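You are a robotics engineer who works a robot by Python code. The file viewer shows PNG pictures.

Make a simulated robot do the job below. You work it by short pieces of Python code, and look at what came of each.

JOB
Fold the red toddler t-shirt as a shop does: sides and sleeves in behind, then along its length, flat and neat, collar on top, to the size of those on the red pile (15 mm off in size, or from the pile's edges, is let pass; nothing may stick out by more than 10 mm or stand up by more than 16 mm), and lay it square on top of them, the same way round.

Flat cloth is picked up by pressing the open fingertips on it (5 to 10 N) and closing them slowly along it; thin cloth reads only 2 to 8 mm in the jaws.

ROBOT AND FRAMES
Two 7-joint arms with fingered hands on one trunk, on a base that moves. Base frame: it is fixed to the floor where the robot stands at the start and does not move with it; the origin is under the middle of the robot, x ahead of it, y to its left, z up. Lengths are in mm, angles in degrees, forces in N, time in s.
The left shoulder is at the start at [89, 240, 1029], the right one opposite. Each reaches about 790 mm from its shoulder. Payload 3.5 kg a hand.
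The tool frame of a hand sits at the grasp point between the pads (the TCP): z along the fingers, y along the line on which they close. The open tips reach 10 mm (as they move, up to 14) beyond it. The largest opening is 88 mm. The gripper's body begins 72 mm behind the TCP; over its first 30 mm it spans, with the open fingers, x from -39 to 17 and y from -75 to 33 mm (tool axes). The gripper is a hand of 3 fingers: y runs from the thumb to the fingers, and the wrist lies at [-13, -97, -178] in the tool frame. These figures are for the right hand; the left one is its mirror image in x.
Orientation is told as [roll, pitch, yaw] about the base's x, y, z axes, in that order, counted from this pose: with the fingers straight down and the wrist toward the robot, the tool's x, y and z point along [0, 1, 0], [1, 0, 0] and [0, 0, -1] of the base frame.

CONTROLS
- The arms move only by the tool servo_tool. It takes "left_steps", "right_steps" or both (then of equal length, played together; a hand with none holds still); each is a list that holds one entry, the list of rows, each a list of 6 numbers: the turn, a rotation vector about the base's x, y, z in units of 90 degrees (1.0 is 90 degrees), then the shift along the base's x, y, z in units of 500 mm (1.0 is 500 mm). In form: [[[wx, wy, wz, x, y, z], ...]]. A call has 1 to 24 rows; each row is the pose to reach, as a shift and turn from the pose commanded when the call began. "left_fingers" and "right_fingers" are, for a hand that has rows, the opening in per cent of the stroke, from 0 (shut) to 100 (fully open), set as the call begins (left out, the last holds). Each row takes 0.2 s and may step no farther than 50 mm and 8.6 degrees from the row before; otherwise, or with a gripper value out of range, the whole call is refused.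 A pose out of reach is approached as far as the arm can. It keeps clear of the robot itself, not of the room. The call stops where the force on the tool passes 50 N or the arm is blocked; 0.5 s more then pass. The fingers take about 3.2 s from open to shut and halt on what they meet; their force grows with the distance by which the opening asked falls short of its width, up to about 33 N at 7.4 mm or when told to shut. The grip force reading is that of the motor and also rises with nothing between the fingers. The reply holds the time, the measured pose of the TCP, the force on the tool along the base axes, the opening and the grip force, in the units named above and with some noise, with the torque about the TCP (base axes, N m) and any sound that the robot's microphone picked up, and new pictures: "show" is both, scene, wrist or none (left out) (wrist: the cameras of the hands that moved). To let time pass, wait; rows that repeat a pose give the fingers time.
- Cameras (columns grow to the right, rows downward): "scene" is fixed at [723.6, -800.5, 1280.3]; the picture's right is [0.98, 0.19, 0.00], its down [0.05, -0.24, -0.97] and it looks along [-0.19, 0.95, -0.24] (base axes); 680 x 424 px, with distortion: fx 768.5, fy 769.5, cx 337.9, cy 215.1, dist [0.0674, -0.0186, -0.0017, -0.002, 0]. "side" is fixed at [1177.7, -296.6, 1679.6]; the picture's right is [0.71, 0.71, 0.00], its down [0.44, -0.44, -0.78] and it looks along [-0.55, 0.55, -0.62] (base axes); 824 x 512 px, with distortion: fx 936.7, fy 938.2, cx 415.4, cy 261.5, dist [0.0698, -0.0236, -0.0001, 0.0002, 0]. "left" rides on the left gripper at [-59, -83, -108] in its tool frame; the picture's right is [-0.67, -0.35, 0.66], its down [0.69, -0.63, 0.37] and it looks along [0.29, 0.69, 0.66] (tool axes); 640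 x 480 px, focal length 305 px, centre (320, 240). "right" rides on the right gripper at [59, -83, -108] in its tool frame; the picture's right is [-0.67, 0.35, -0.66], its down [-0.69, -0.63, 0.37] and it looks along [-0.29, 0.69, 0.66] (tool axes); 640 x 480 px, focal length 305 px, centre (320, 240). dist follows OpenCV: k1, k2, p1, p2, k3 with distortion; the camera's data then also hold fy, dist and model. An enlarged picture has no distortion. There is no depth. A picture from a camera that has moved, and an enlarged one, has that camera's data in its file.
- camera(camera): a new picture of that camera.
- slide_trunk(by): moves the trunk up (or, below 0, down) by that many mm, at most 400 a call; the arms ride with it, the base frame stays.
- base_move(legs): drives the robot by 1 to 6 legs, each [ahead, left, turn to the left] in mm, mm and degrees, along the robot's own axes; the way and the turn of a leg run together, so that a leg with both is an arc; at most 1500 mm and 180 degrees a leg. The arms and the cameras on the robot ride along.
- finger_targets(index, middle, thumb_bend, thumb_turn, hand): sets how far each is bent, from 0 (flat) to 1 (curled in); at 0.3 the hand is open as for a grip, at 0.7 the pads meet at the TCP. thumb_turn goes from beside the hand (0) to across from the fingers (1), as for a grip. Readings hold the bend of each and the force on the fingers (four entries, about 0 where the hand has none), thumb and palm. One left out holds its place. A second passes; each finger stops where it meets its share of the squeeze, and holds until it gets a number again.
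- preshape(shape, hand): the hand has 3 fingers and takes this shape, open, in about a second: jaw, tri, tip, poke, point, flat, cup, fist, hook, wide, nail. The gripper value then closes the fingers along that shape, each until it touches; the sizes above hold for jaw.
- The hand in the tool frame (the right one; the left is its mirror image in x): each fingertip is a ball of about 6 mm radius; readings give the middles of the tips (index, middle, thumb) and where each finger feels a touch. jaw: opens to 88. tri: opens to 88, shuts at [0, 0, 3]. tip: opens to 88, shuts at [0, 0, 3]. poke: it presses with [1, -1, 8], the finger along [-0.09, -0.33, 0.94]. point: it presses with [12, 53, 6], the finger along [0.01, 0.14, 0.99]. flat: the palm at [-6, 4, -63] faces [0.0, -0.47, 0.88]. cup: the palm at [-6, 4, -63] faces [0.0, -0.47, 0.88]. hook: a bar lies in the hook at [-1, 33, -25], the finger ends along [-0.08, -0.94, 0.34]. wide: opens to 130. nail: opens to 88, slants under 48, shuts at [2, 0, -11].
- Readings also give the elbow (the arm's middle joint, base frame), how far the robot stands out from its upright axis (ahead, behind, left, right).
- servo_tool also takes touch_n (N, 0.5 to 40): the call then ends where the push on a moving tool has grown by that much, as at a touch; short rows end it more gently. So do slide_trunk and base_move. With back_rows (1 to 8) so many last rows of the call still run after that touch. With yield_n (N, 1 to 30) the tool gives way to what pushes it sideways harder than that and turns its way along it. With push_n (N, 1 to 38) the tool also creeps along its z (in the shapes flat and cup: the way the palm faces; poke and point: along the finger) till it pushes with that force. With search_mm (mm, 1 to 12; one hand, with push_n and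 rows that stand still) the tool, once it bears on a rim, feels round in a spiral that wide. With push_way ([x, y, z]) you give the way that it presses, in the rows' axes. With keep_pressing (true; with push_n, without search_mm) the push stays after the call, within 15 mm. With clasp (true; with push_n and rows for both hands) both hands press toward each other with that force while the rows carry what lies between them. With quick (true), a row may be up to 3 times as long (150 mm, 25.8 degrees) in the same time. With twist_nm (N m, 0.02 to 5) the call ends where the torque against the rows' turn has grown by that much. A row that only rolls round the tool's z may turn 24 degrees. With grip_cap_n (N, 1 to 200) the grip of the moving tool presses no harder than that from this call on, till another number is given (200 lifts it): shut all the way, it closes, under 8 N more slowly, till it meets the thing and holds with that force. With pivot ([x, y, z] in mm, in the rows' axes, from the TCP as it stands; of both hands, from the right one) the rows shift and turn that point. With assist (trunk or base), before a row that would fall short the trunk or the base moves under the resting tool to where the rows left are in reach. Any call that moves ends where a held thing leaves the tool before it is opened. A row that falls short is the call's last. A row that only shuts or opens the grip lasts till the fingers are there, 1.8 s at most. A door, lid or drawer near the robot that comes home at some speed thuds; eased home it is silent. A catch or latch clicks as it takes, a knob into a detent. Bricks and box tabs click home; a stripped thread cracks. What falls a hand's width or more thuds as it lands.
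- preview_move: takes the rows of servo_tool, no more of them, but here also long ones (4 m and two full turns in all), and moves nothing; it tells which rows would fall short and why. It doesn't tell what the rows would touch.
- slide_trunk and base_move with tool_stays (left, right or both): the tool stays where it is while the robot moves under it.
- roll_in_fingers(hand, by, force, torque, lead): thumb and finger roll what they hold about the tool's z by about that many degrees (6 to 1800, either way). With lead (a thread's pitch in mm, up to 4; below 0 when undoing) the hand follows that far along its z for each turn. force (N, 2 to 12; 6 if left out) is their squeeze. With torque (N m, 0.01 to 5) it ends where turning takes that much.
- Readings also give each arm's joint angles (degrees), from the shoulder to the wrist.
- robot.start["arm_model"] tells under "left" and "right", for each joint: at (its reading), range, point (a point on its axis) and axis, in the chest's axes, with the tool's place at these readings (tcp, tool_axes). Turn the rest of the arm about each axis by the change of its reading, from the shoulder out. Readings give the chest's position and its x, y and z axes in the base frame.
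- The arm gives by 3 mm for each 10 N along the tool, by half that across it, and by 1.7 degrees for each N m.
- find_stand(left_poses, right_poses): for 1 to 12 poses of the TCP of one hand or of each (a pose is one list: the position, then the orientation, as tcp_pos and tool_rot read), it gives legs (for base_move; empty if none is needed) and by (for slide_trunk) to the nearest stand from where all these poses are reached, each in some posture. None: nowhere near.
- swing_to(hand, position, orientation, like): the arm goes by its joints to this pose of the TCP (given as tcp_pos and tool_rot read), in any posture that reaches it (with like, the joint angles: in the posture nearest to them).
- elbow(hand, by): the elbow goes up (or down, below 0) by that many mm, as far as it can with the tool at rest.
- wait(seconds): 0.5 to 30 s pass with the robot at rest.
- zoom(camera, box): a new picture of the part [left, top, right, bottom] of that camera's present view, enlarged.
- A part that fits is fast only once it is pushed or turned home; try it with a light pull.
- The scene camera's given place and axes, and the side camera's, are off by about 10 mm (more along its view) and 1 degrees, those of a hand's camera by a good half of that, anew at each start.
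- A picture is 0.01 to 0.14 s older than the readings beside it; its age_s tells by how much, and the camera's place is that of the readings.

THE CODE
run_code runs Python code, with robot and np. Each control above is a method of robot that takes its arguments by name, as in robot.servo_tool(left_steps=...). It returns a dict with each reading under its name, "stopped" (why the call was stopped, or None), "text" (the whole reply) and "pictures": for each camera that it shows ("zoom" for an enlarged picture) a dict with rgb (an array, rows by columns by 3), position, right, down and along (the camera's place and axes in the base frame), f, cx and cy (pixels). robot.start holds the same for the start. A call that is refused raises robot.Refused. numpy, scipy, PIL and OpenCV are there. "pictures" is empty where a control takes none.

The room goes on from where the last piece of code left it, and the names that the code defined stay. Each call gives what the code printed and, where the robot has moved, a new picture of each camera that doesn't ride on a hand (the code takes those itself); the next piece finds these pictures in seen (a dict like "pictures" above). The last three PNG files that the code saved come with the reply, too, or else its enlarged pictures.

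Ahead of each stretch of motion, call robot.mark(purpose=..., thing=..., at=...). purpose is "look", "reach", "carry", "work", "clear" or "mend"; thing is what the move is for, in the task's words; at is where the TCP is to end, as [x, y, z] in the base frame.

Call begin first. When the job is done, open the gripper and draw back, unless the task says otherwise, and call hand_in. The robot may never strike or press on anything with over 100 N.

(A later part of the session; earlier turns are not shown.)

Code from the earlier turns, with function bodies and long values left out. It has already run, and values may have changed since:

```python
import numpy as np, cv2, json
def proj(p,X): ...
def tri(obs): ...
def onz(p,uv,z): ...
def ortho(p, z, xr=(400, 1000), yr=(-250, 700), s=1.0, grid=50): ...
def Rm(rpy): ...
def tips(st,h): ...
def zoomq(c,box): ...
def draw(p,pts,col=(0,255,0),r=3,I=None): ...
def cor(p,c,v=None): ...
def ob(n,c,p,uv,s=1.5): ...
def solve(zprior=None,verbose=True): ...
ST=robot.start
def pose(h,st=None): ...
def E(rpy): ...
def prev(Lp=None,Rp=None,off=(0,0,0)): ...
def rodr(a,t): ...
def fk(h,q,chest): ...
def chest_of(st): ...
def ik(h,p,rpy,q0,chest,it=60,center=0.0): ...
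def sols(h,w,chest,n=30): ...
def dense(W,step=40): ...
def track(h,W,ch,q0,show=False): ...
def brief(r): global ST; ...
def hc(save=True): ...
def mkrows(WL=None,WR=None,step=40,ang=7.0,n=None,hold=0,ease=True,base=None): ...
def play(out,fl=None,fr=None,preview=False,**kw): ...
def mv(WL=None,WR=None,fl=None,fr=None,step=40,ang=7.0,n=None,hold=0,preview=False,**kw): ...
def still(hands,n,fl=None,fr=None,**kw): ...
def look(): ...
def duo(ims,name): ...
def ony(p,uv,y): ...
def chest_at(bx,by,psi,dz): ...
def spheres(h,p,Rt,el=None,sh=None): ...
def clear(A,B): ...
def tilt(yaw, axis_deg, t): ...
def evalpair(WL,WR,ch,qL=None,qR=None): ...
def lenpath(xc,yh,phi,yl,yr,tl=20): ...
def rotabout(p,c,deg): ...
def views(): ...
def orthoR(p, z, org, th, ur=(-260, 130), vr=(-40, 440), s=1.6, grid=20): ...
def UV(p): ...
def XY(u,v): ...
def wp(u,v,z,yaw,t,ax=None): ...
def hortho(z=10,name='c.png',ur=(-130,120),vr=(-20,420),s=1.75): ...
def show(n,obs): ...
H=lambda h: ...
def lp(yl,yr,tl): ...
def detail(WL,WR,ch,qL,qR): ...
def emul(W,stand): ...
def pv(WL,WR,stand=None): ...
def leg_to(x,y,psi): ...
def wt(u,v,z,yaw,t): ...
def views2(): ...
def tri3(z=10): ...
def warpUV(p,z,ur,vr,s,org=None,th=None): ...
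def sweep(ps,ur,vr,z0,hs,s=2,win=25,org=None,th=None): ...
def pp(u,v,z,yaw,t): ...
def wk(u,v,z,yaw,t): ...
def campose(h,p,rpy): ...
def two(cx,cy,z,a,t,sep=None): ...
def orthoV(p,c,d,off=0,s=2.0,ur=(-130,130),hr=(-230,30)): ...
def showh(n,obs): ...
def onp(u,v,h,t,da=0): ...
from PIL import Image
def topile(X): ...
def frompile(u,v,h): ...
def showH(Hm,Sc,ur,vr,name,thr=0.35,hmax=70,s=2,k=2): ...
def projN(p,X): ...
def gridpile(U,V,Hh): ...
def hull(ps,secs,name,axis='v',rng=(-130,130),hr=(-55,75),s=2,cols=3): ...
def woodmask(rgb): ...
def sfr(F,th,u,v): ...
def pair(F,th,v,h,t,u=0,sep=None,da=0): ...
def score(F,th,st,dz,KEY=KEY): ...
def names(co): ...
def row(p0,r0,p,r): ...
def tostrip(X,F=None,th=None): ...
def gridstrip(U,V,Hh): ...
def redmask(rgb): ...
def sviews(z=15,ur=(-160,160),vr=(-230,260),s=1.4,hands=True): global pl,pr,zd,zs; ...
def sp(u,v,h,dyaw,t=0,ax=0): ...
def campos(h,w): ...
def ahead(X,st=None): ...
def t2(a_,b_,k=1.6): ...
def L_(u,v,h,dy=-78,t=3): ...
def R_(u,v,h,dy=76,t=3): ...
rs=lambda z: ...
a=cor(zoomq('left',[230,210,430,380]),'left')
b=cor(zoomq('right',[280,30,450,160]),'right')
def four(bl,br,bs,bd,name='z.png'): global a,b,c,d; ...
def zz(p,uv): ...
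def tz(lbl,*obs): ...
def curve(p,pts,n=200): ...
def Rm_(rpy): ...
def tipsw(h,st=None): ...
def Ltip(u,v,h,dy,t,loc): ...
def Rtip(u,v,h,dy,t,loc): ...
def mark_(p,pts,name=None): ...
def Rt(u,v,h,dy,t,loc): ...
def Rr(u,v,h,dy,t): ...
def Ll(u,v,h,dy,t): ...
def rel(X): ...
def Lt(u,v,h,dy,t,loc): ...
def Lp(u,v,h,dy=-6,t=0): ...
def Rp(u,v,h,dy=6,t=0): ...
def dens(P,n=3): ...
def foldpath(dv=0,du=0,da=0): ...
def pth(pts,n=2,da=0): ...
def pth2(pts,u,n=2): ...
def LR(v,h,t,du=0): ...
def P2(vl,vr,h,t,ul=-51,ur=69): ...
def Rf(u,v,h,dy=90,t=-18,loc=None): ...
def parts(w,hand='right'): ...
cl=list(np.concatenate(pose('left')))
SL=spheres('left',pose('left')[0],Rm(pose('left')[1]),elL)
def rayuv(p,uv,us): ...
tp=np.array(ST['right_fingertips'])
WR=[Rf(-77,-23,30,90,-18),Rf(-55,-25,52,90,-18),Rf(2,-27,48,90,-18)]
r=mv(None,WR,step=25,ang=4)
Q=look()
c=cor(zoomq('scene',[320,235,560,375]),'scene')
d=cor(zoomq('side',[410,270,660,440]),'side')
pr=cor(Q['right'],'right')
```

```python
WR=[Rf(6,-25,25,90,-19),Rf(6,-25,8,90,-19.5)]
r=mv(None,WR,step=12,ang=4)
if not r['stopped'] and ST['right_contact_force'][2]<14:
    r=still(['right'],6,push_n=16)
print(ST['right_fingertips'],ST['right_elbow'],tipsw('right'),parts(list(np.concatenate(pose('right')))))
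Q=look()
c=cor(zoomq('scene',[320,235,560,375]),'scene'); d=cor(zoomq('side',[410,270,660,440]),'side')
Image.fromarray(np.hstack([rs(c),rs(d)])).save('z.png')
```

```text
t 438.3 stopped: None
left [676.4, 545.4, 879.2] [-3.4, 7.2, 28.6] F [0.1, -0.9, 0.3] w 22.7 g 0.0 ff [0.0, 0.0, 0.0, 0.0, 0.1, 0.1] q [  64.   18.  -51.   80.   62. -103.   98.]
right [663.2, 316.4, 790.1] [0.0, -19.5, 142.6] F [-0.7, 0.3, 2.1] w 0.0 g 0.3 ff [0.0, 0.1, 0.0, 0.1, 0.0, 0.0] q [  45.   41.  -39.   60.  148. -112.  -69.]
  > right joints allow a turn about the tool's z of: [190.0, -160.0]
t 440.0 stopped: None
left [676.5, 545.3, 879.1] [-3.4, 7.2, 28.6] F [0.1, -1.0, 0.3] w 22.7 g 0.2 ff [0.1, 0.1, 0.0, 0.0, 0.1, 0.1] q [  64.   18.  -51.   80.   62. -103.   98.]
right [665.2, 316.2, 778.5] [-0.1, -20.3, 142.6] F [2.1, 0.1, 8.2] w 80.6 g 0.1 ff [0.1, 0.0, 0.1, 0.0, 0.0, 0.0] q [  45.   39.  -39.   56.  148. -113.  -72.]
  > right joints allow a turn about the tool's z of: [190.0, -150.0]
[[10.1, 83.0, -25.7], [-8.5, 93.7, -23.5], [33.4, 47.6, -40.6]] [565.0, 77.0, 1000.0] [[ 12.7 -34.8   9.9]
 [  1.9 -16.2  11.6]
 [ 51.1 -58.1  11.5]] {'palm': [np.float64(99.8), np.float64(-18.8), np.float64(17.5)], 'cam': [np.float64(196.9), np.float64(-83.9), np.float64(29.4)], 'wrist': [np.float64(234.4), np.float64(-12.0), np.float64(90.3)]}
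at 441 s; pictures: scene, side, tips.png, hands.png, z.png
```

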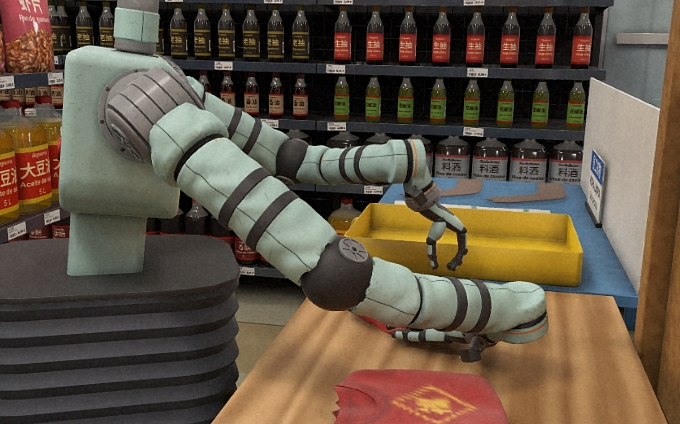

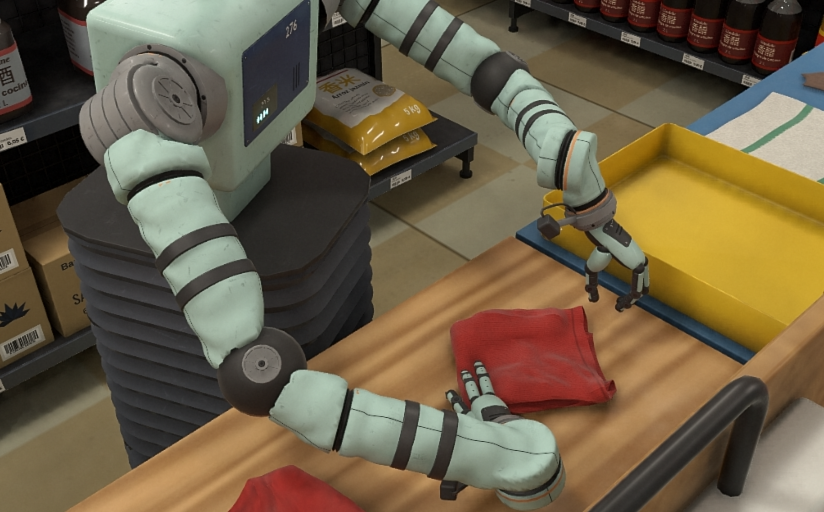

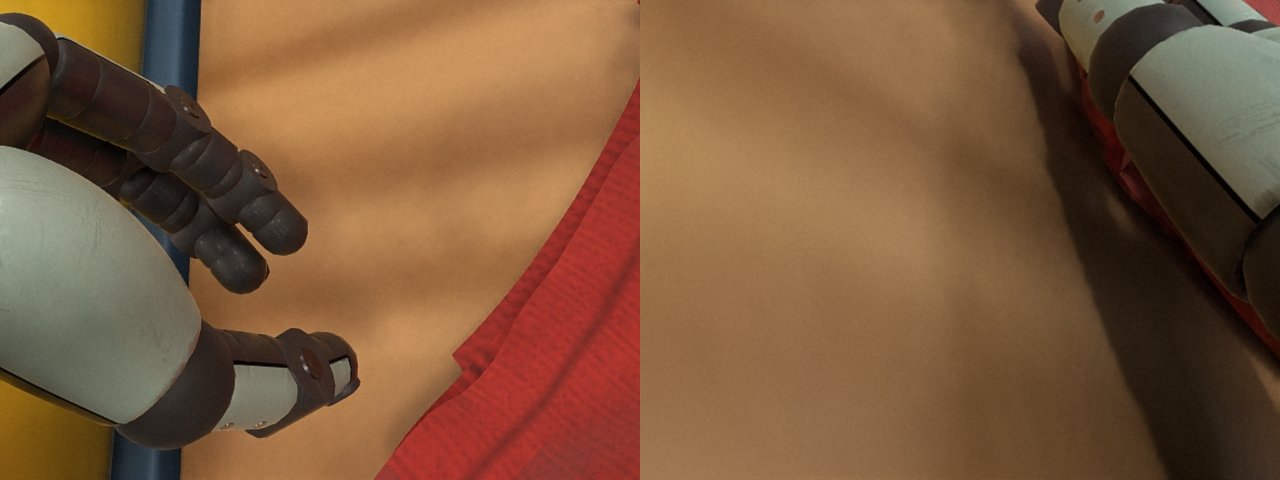

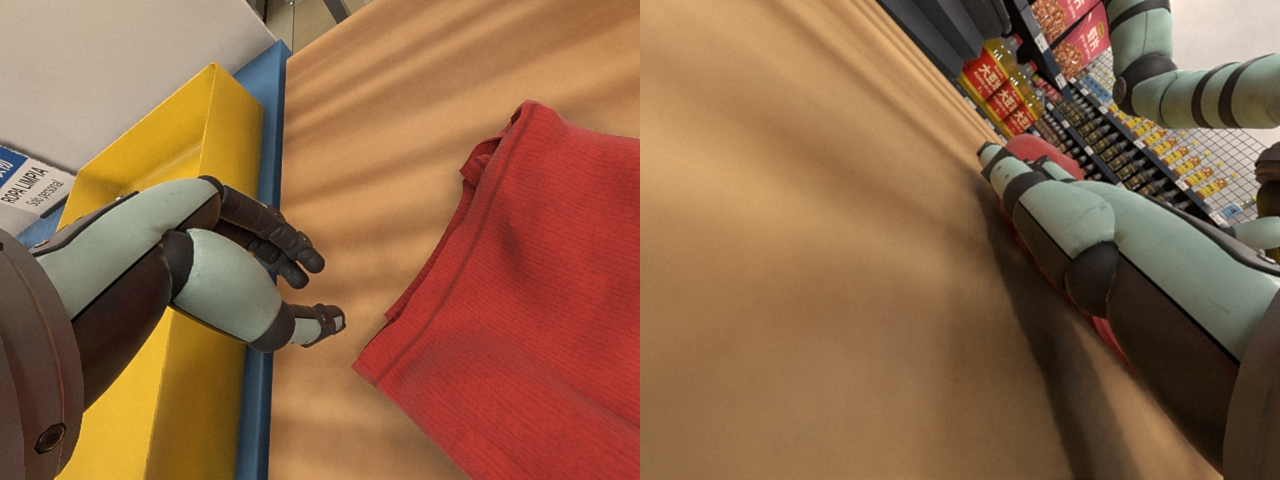

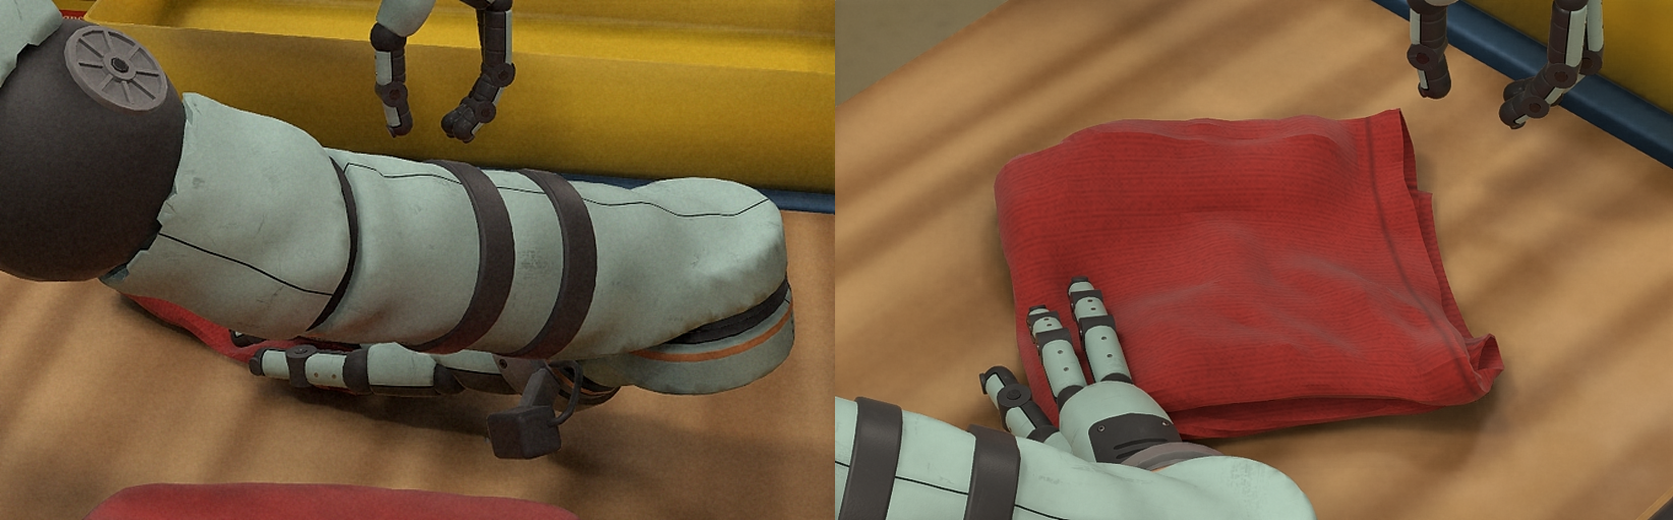

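```python
WR=[Rf(6,-24,28,90,-18),Rf(-30,0,54,90,-18),Rf(-80,22,50,90,-18),Rf(-82,22,28,90,-19),Rf(-82,22,10,90,-19.5)]
detail([cl]*5,WR,chest_of(ST),ST['left_joint angles'],ST['right_joint angles'])
robot.mark(purpose='work',thing='left side fold of the red toddler t-shirt (press flat)',at=[float(x) for x in Rf(-82,22,4,90,-19)[:3]])
r=mv(None,WR,step=20,ang=4)
if not r['stopped'] and ST['right_contact_force'][2]<14:
    r=still(['right'],6,push_n=16)
print(ST['right_fingertips'],ST['right_elbow'],tipsw('right'),parts(list(np.concatenate(pose('right')))))
Q=look()
c=cor(zoomq('scene',[320,235,560,375]),'scene'); d=cor(zoomq('side',[410,270,660,440]),'side')
Image.fromarray(np.hstack([rs(c),rs(d)])).save('z.png')
```

```text
[676. 546. 879.] [  64.   18.  -51.   80.   62. -102.   97.] 0 41 [ 333.  253. -104.] | [  43.   38.  -29.   64.  144. -120.  -60.] 0 20 | 151
[676. 546. 879.] [  64.   18.  -51.   80.   62. -102.   97.] 0 41 [ 333.  253. -104.] | [  43.   34.  -25.   69.  140. -121.  -51.] 0 24 | 102
[676. 546. 879.] [  64.   18.  -51.   80.   62. -102.   97.] 0 41 [ 333.  253. -104.] | [  44.   28.  -27.   70.  134. -116.  -49.] 0 30 | 68
[676. 546. 879.] [  64.   18.  -51.   80.   62. -102.   97.] 0 41 [ 333.  253. -104.] | [  43.   26.  -26.   66.  132. -116.  -53.] 0 32 | 86
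[676. 546. 879.] [  64.   18.  -51.   80.   62. -102.   97.] 0 41 [ 333.  253. -104.] | [  43.   24.  -26.   62.  131. -115.  -57.] 0 33 | 99
t 443.3 stopped: None
left [676.4, 545.8, 879.2] [-3.5, 7.2, 28.6] F [-0.1, -1.0, 0.3] w 22.7 g 0.1 ff [0.0, 0.1, 0.0, 0.0, 0.1, 0.0] q [  64.   18.  -51.   80.   62. -103.   98.]
right [621.5, 407.4, 789.6] [-0.1, -18.6, 142.8] F [0.0, 0.3, 1.8] w 0.0 g 0.0 ff [0.0, 0.1, 0.0, 0.0, 0.1, 0.0] q [  47.   32.  -41.   64.  137. -102.  -64.]
  > right joints allow a turn about the tool's z of: [180.0, -110.0]
t 445.1 stopped: None
left [675.5, 545.8, 879.5] [-3.5, 7.2, 28.6] F [-0.1, -0.8, 0.3] w 22.7 g 0.1 ff [0.1, 0.0, 0.0, 0.1, 0.1, 0.1] q [  64.   18.  -51.   80.   62. -103.   98.]
right [622.4, 407.0, 780.3] [-0.1, -19.5, 142.7] F [-2.3, 0.8, 15.7] w 0.0 g 0.1 ff [0.0, 0.0, 0.1, 0.0, 0.0, 0.1] q [  47.   30.  -41.   61.  138. -103.  -67.]
  > right joints allow a turn about the tool's z of: [190.0, -120.0]
[[10.3, 81.5, -20.8], [-8.8, 90.9, -17.8], [33.4, 47.6, -40.6]] [558.0, 120.0, 985.0] [[-77.3  11.    5.6]
 [-87.2  30.1   5.9]
 [-38.8 -12.1  12.9]] {'palm': [np.float64(9.8), np.float64(27.4), np.float64(19.5)], 'cam': [np.float64(106.9), np.float64(-37.5), np.float64(32.8)], 'wrist': [np.float64(143.4), np.float64(34.4), np.float64(94.2)]}
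at 445 s; pictures: scene, side, tips.png, hands.png, z.png
```

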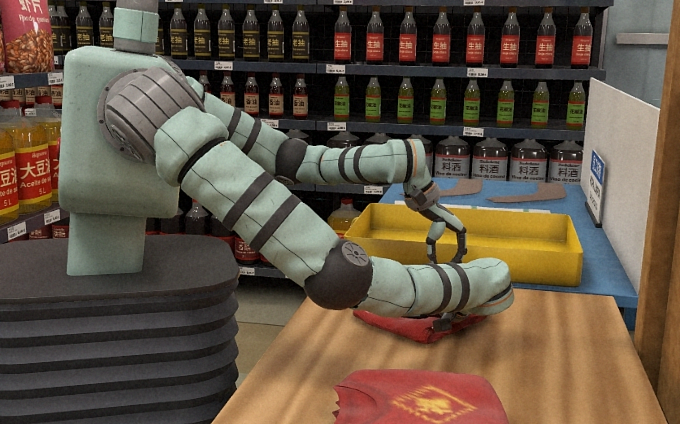

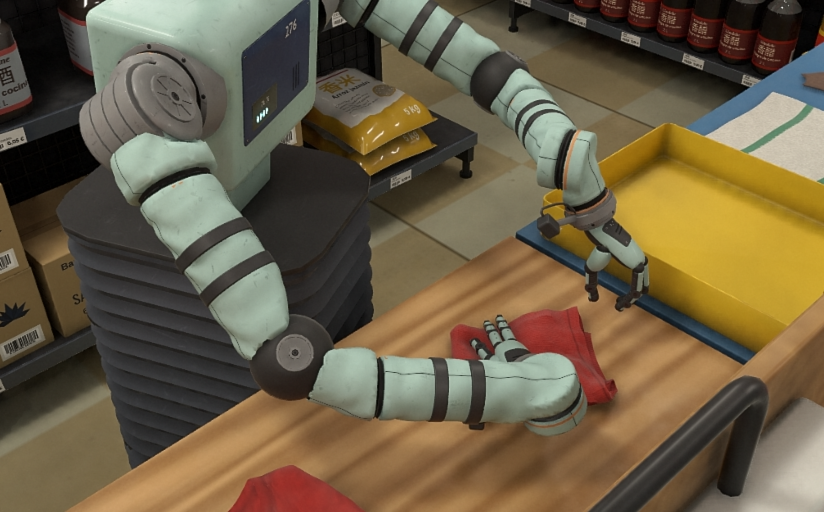

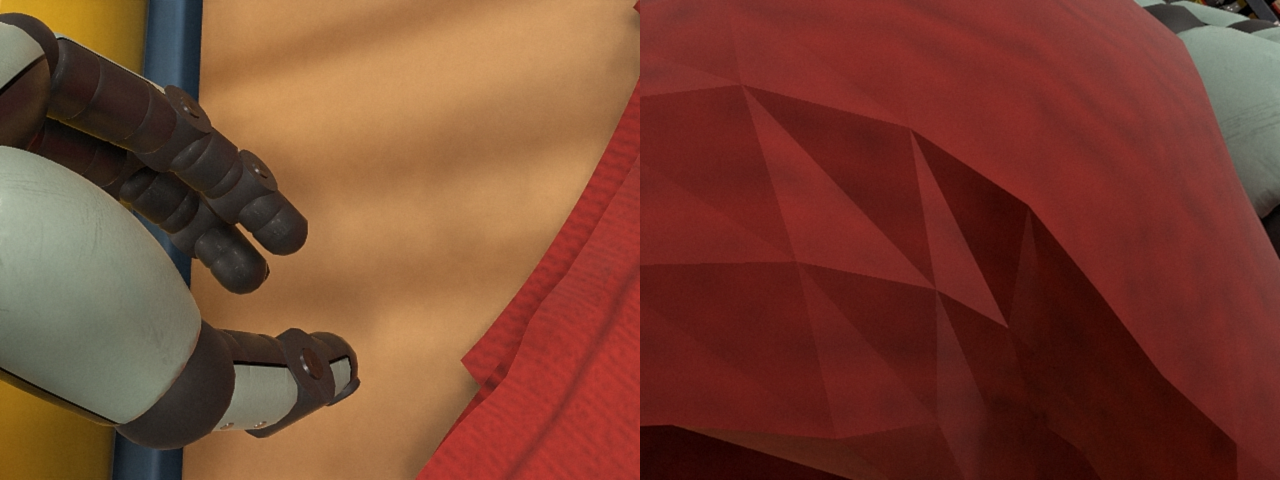

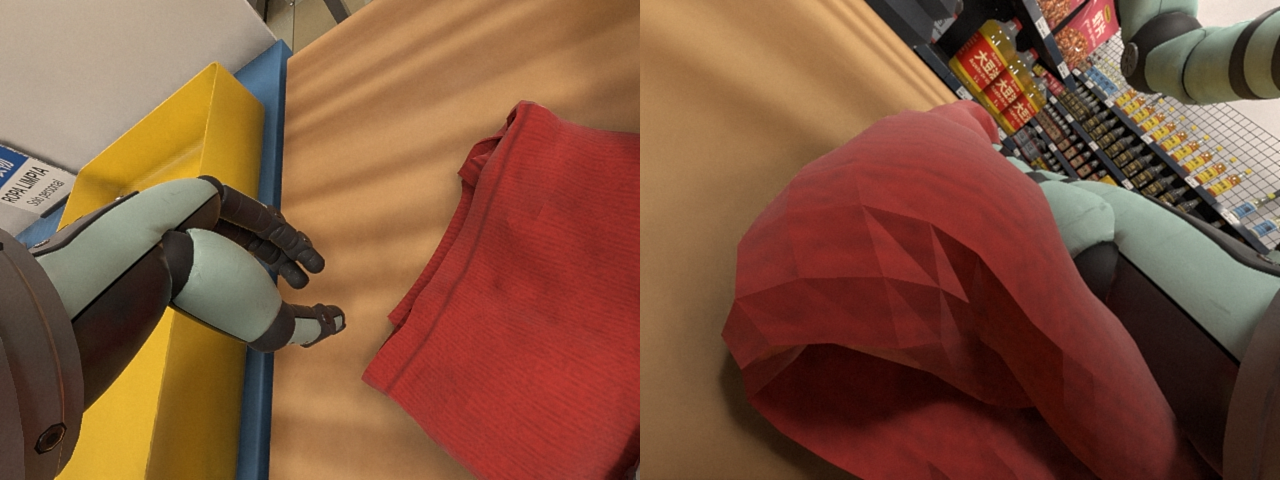

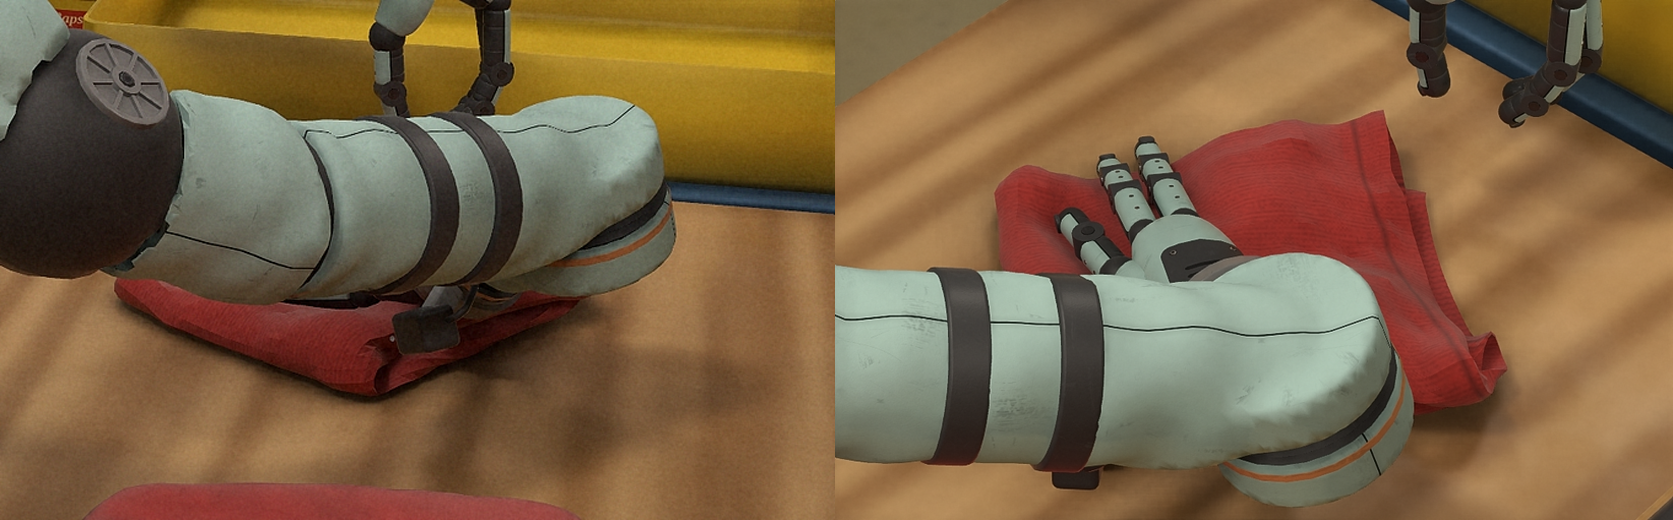

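```python
WR=[Rf(-81,22,28,90,-18),Rf(-78,48,48,90,-18),Rf(-75,76,40,90,-18),Rf(-75,78,24,90,-19),Rf(-75,78,10,90,-19.5)]
detail([cl]*5,WR,chest_of(ST),ST['left_joint angles'],ST['right_joint angles'])
robot.mark(purpose='work',thing='left side fold of the red toddler t-shirt (press flat)',at=[float(x) for x in Rf(-75,78,4,90,-19)[:3]])
r=mv(None,WR,step=17,ang=4)
if not r['stopped'] and ST['right_contact_force'][2]<14:
    r=still(['right'],6,push_n=16)
print(ST['right_fingertips'],ST['right_elbow'],tipsw('right'),parts(list(np.concatenate(pose('right')))))
Q=look()
c=cor(zoomq('scene',[320,235,560,375]),'scene'); d=cor(zoomq('side',[410,270,660,440]),'side')
Image.fromarray(np.hstack([rs(c),rs(d)])).save('z.png')
```

```text
[676. 546. 879.] [  64.   18.  -51.   79.   62. -102.   97.] 0 41 [ 334.  251. -103.] | [  47.   32.  -37.   66.  137. -106.  -59.] 0 27 | 85
[676. 546. 879.] [  64.   18.  -51.   79.   62. -102.   97.] 0 41 [ 334.  251. -103.] | [  51.   28.  -34.   60.  137. -111.  -56.] 0 27 | 63
[676. 546. 879.] [  64.   18.  -51.   79.   62. -102.   97.] 0 41 [ 334.  251. -103.] | [  57.   22.  -31.   46.  135. -114.  -61.] 0 29 | 55
[676. 546. 879.] [  64.   18.  -51.   79.   62. -102.   97.] 0 41 [ 334.  251. -103.] | [  58.   19.  -31.   38.  134. -114.  -66.] 0 30 | 56
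[676. 546. 879.] [  64.   18.  -51.   79.   62. -102.   97.] 0 41 [ 334.  251. -103.] | [  59.   17.  -30.   32.  133. -114.  -71.] 0 30 | 60
t 447.6 stopped: None
left [676.1, 546.0, 879.3] [-3.5, 7.2, 28.6] F [1.0, -1.3, 0.6] w 22.7 g 0.1 ff [0.0, 0.1, 0.1, 0.0, 0.0, 0.0] q [  64.   18.  -51.   81.   62. -103.   98.]
right [662.8, 447.3, 786.8] [0.1, -18.7, 142.9] F [0.8, 2.1, 3.5] w 0.0 g 0.1 ff [0.0, 0.0, 0.1, 0.1, 0.1, 0.1] q [  59.   21.  -40.   35.  139. -109.  -73.]
  > right joints allow a turn about the tool's z of: [150.0, -10.0]
t 449.3 stopped: None
left [675.2, 546.1, 879.6] [-3.5, 7.1, 28.6] F [1.0, -1.3, 0.6] w 22.7 g 0.0 ff [0.0, 0.0, 0.1, 0.1, 0.1, 0.0] q [  64.   18.  -51.   80.   62. -103.   98.]
right [663.8, 446.7, 780.1] [0.1, -19.7, 142.8] F [-2.1, 2.4, 14.3] w 0.0 g 0.1 ff [0.1, 0.0, 0.0, 0.0, 0.1, 0.0] q [  61.   18.  -40.   27.  140. -111.  -76.]
  > right joints allow a turn about the tool's z of: [160.0, 0.0]
[[9.6, 83.1, -23.0], [-8.5, 91.6, -18.7], [33.4, 47.6, -40.6]] [569.0, 215.0, 1023.0] [[-69.1  68.3   8.3]
 [-78.7  86.4   7.1]
 [-29.7  44.7  12.9]] {'palm': [np.float64(18.7), np.float64(84.3), np.float64(19.3)], 'cam': [np.float64(116.1), np.float64(19.7), np.float64(32.4)], 'wrist': [np.float64(152.6), np.float64(92.0), np.float64(93.5)]}
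at 451 s; pictures: scene, side, tips.png, hands.png, z.png
```

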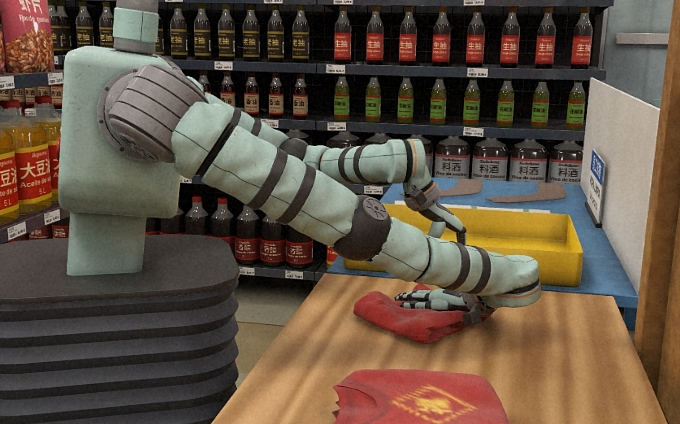

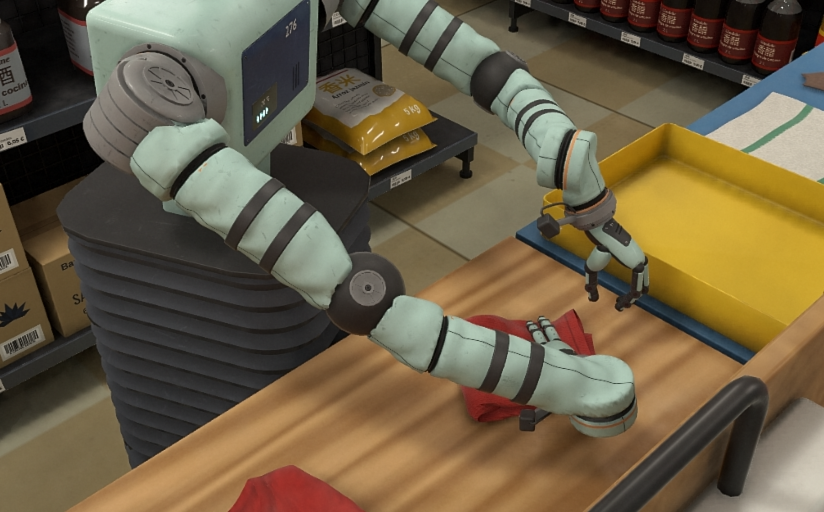

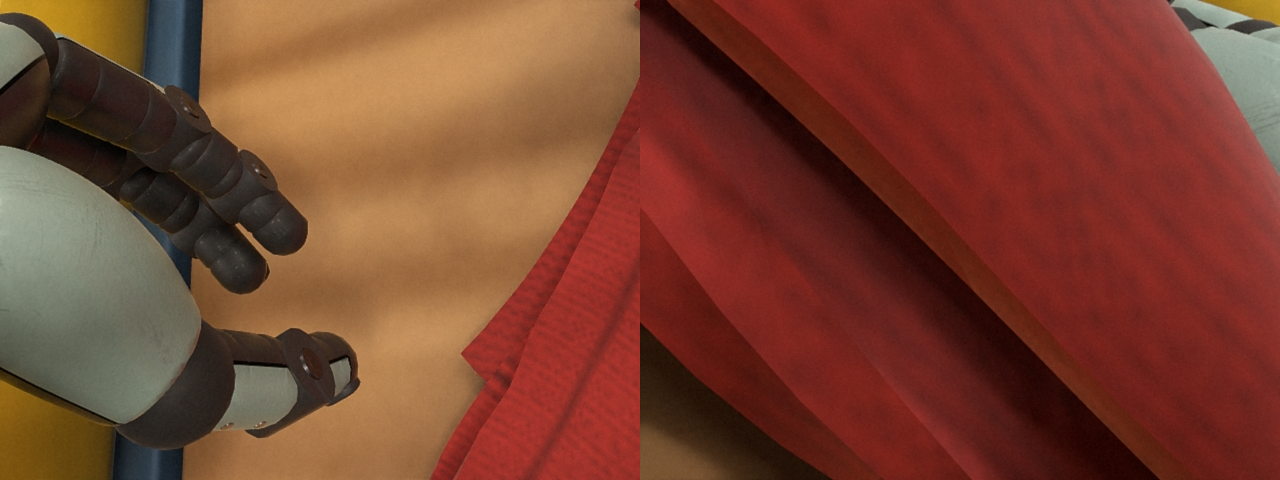

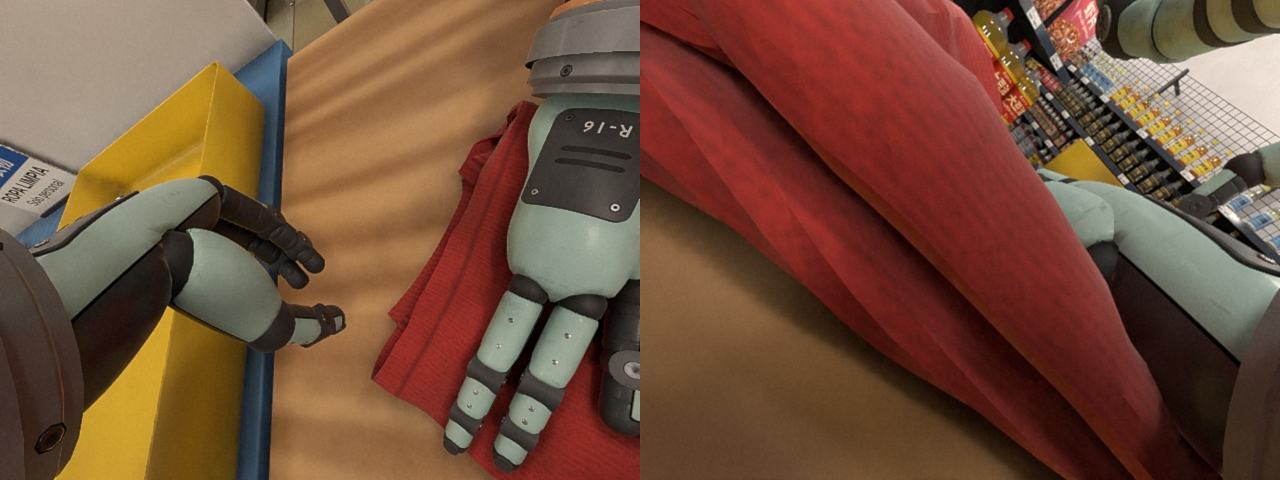

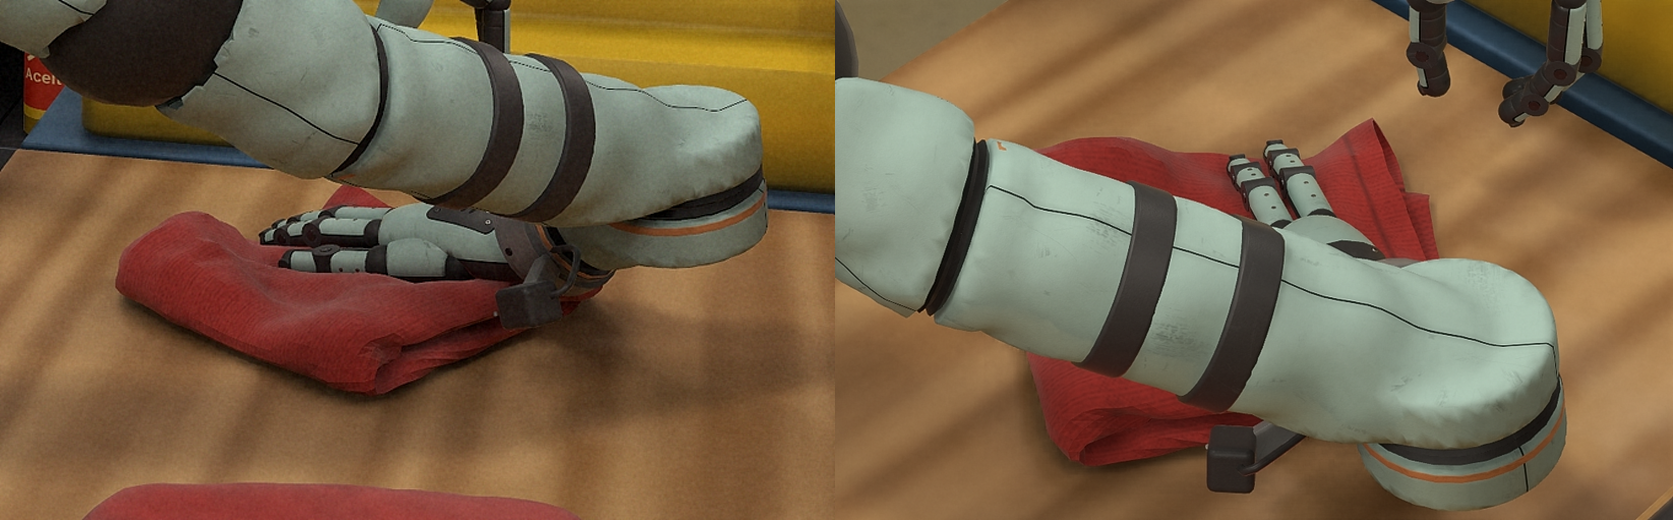

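```python
pre_r=sp(70,150,55,20,4)
WR=[Rf(-74,78,30,90,-17),Rf(-58,92,66,80,-12),Rf(0,165,72,50,-3),pre_r]
out=mkrows(None,WR,step=30,ang=6)['right']
for w in out[::2]:
    P=[w[:3]+Rm_(w[3:])@np.array(x) for x in list(tp)+[[0,40,-45],[0,0,-80],[59,-83,-108],[-13,-97,-178]]]
    print(np.round(w),[round(min(np.linalg.norm(p-s[:3])-s[3] for s in np.array(SL))) for p in P])
```

```text
[664. 447. 791.   0. -19. 143.] [85, 73, 106, 77, 99, 182, 171]
[668. 442. 836.   0. -15. 140.] [71, 56, 97, 69, 84, 151, 151]
[684. 435. 862.   0. -11. 129.] [48, 28, 73, 66, 69, 140, 155]
[704. 435. 869.   0.  -7. 119.] [29, 12, 67, 66, 73, 132, 160]
[724. 435. 874.   0.  -5. 109.] [29, 21, 61, 73, 82, 123, 163]
[738. 435. 878.   0.  -2.  99.] [35, 32, 60, 73, 90, 110, 160]
[749. 442. 882.   0.   0.  89.] [37, 47, 52, 72, 96, 88, 151]
[758. 454. 885.   1.   3.  79.] [48, 65, 41, 72, 103, 62, 139]
[762. 462. 886.   1.   4.  73.] [57, 77, 38, 73, 100, 47, 130]
at 451 s; pictures: none, as the robot has not moved
```

```python
WR=[Rf(-73,77,30,90,-17),Rf(-38,82,64,82,-12),Rf(18,158,72,50,-3),pre_r]
out=mkrows(None,WR,step=32,ang=6)['right']
print(min(min(np.linalg.norm(w[:3]+Rm_(w[3:])@np.array(x)-s[:3])-s[3] for s in np.array(SL) for x in tp) for w in out))
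robot.mark(purpose='reach',thing='open end of the folded red toddler t-shirt',at=[float(x) for x in pre_r[:3]])
r=play({'right':out})
r=robot.preshape(shape='jaw',hand='right');brief(r)
Q=look()
four([320,80,640,480],[0,60,280,480],[340,265,510,355],[440,295,640,430])
```

```text
33.705228378561216
t 454.5 stopped: None
left [676.4, 545.8, 879.2] [-3.5, 7.2, 28.6] F [-0.3, -1.1, 0.9] w 22.7 g 0.1 ff [0.1, 0.1, 0.0, 0.0, 0.0, 0.0] q [  64.   18.  -51.   81.   62. -103.   98.]
right [762.3, 461.2, 881.8] [1.4, 5.0, 72.5] F [0.7, 1.3, 0.4] w 0.0 g 0.1 ff [0.1, 0.0, 0.0, 0.0, 0.1, 0.0] q [ 64.  39. -51.  73.  91. -71.  12.]
  > right joints allow a turn about the tool's z of: [60.0, -50.0]
t 455.4 stopped: None
left [676.4, 545.8, 879.2] [-3.5, 7.2, 28.6] F [-0.5, -0.9, 0.9] w 22.7 g 0.2 ff [0.1, 0.1, 0.0, 0.1, 0.0, 0.0] q [  64.   18.  -51.   81.   62. -103.   98.]
right [762.5, 461.0, 881.8] [1.4, 5.0, 72.6] F [0.8, 1.4, 0.5] w 83.8 g 0.0 ff [0.0, 0.0, 0.0, 0.1, 0.1, 0.0] q [ 64.  39. -51.  73.  91. -71.  12.]
at 455 s; pictures: scene, side, tips.png, hands.png, z.png
```

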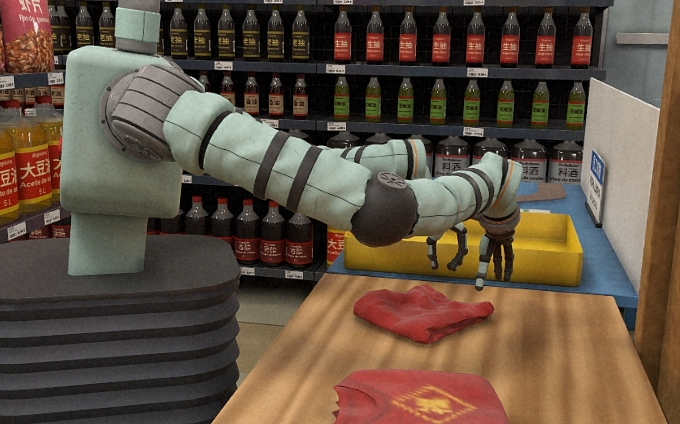

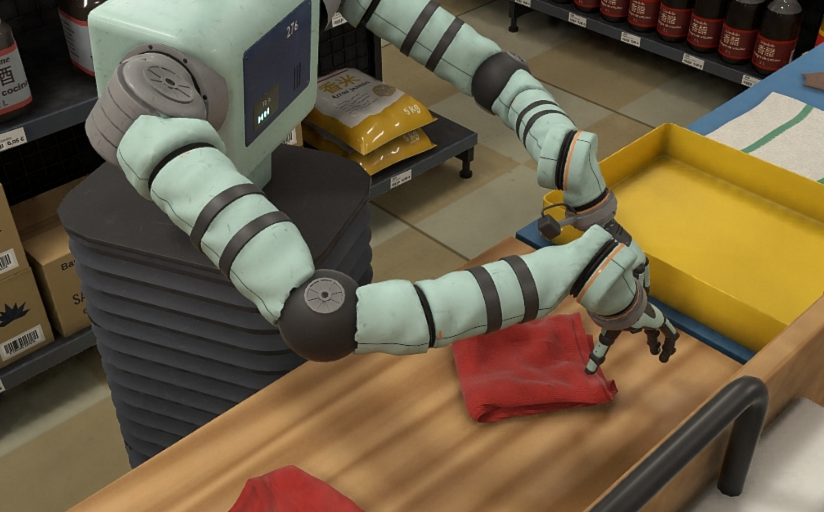

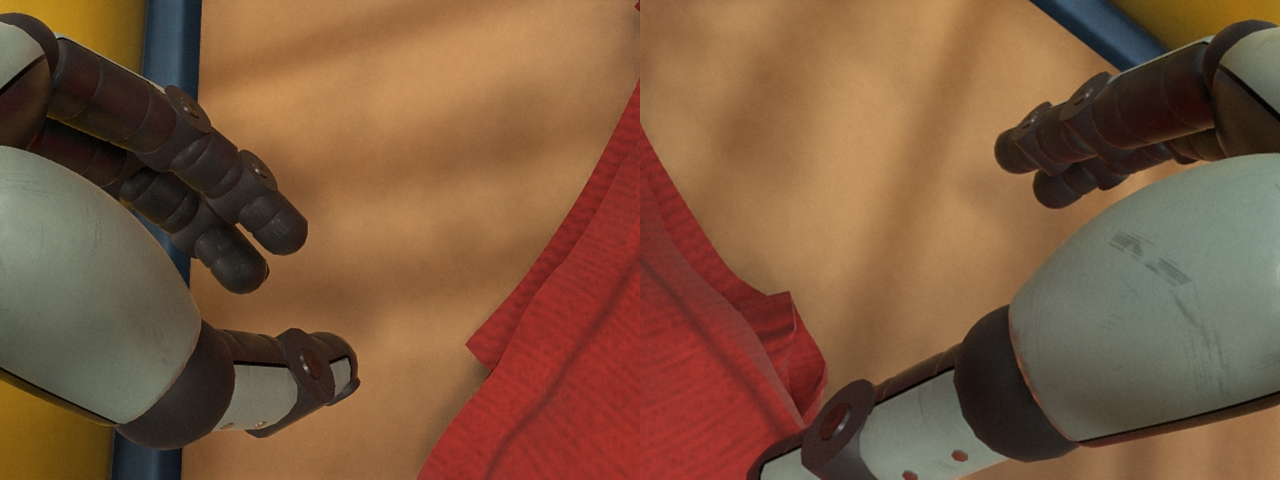

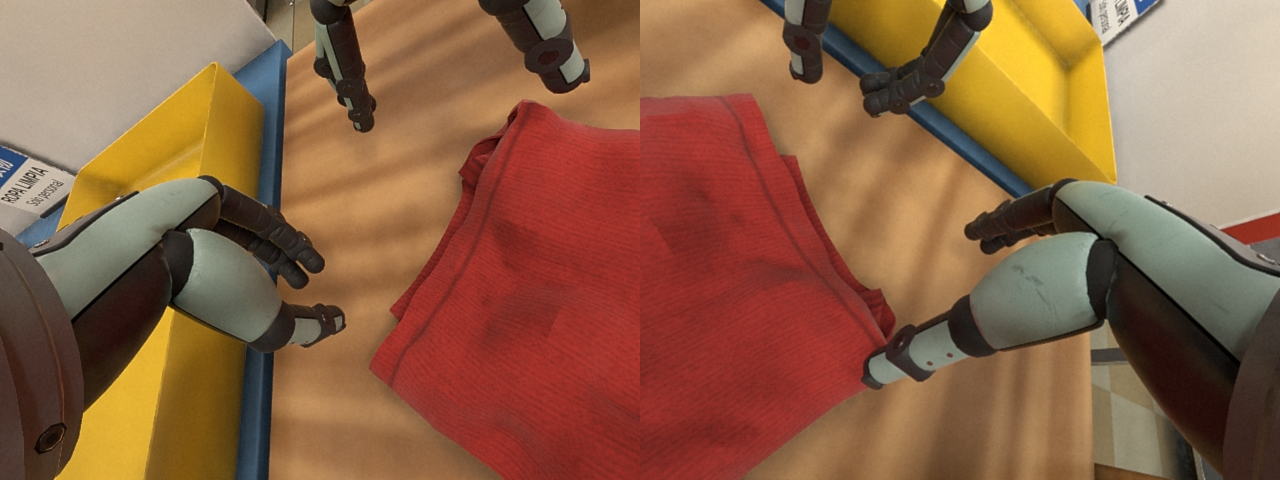

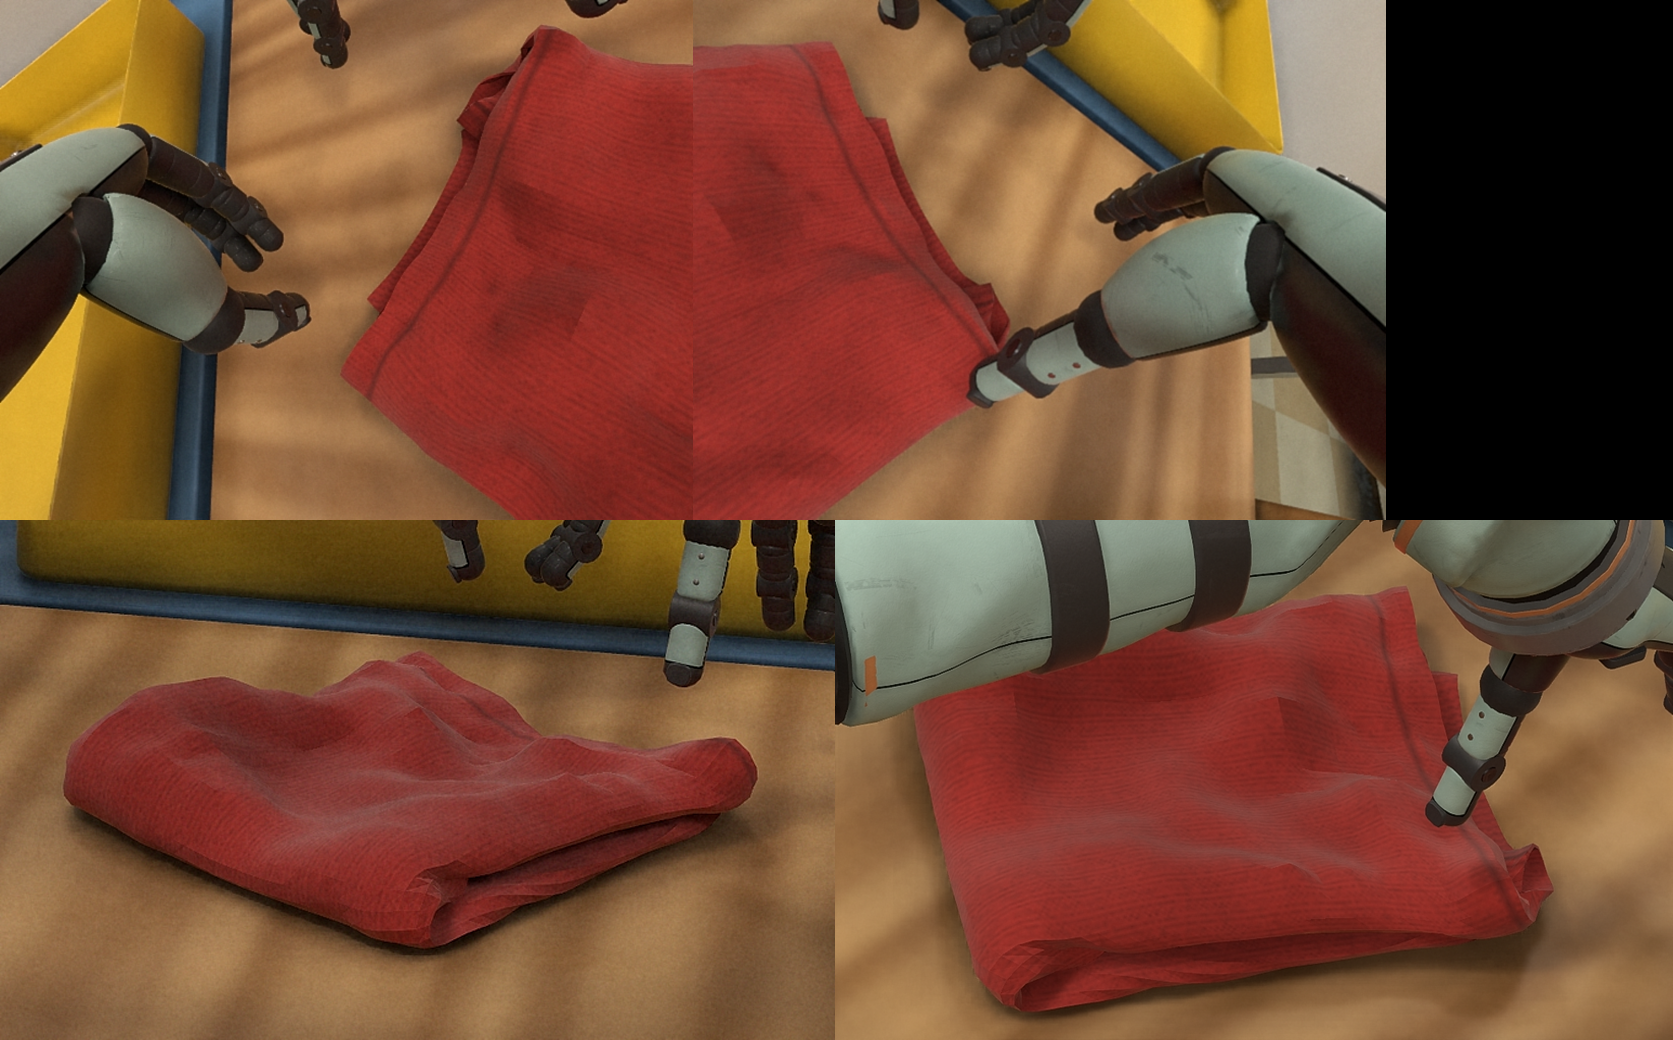

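```python
tz('L hem corner',(a,(342,373)),(b,(834-693,43)),(c,(420,133)),(d,(1406-835,68)))
tz('L neck',(a,(368,299)),(b,(887-693,119)),(d,(1457-835,154)))
tz('R flap tab',(a,(458,121)),(b,(991-693,284)),(d,(1538-835,324)))
tz('R hem corner',(a,(545,26)),(d,(1528-835,405)))
tz('R fold bottom',(c,(432,426)),(d,(1020-835,490)))
tz('R fold top',(c,(440,352)),(d,(1045-835,425)))
for uv in [(66,275),(70,228),(135,170),(195,158),(270,170),(365,140)]:
    print(uv,rayuv(*zz(c,uv),(-80,-70,-60,-50)))
sviews(z=15,ur=(-130,130),vr=(-110,200),s=2.0)
```

```text
L hem corner [-71.4 137.   20.5] [1.8, 1.2, 3.3, 1.7]
L neck [-42.4 148.2   4.4] [0.4, 0.7, 1.0]
R flap tab [ 50.1 148.2  11.7] [0.5, 0.5, 0.3]
R hem corner [ 93.7 130.5  21.6] [0.2, 0.2]
R fold bottom [ 89.3 -31.2   1.4] [0.0, 0.0]
R fold top [ 83.1 -22.4  22.2] [0.7, 0.7]
(66, 275) [array([-80., -28.,   2.]), array([-70., -38.,   7.]), array([-60., -47.,  12.]), array([-50., -57.,  17.])]
(70, 228) [array([-80., -27.,  18.]), array([-70., -36.,  23.]), array([-60., -46.,  28.]), array([-50., -55.,  33.])]
(135, 170) [array([-80.,   4.,  32.]), array([-70.,  -6.,  37.]), array([-60., -16.,  42.]), array([-50., -26.,  47.])]
(195, 158) [array([-80.,  33.,  30.]), array([-70.,  23.,  35.]), array([-60.,  13.,  40.]), array([-50.,   3.,  45.])]
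(270, 170) [array([-80.,  72.,  18.]), array([-70.,  61.,  23.]), array([-60.,  50.,  27.]), array([-50.,  40.,  32.])]
(365, 140) [array([-80., 122.,  18.]), array([-70., 111.,  23.]), array([-60.,  99.,  28.]), array([-50.,  88.,  33.])]
at 455 s; pictures: o.png
```

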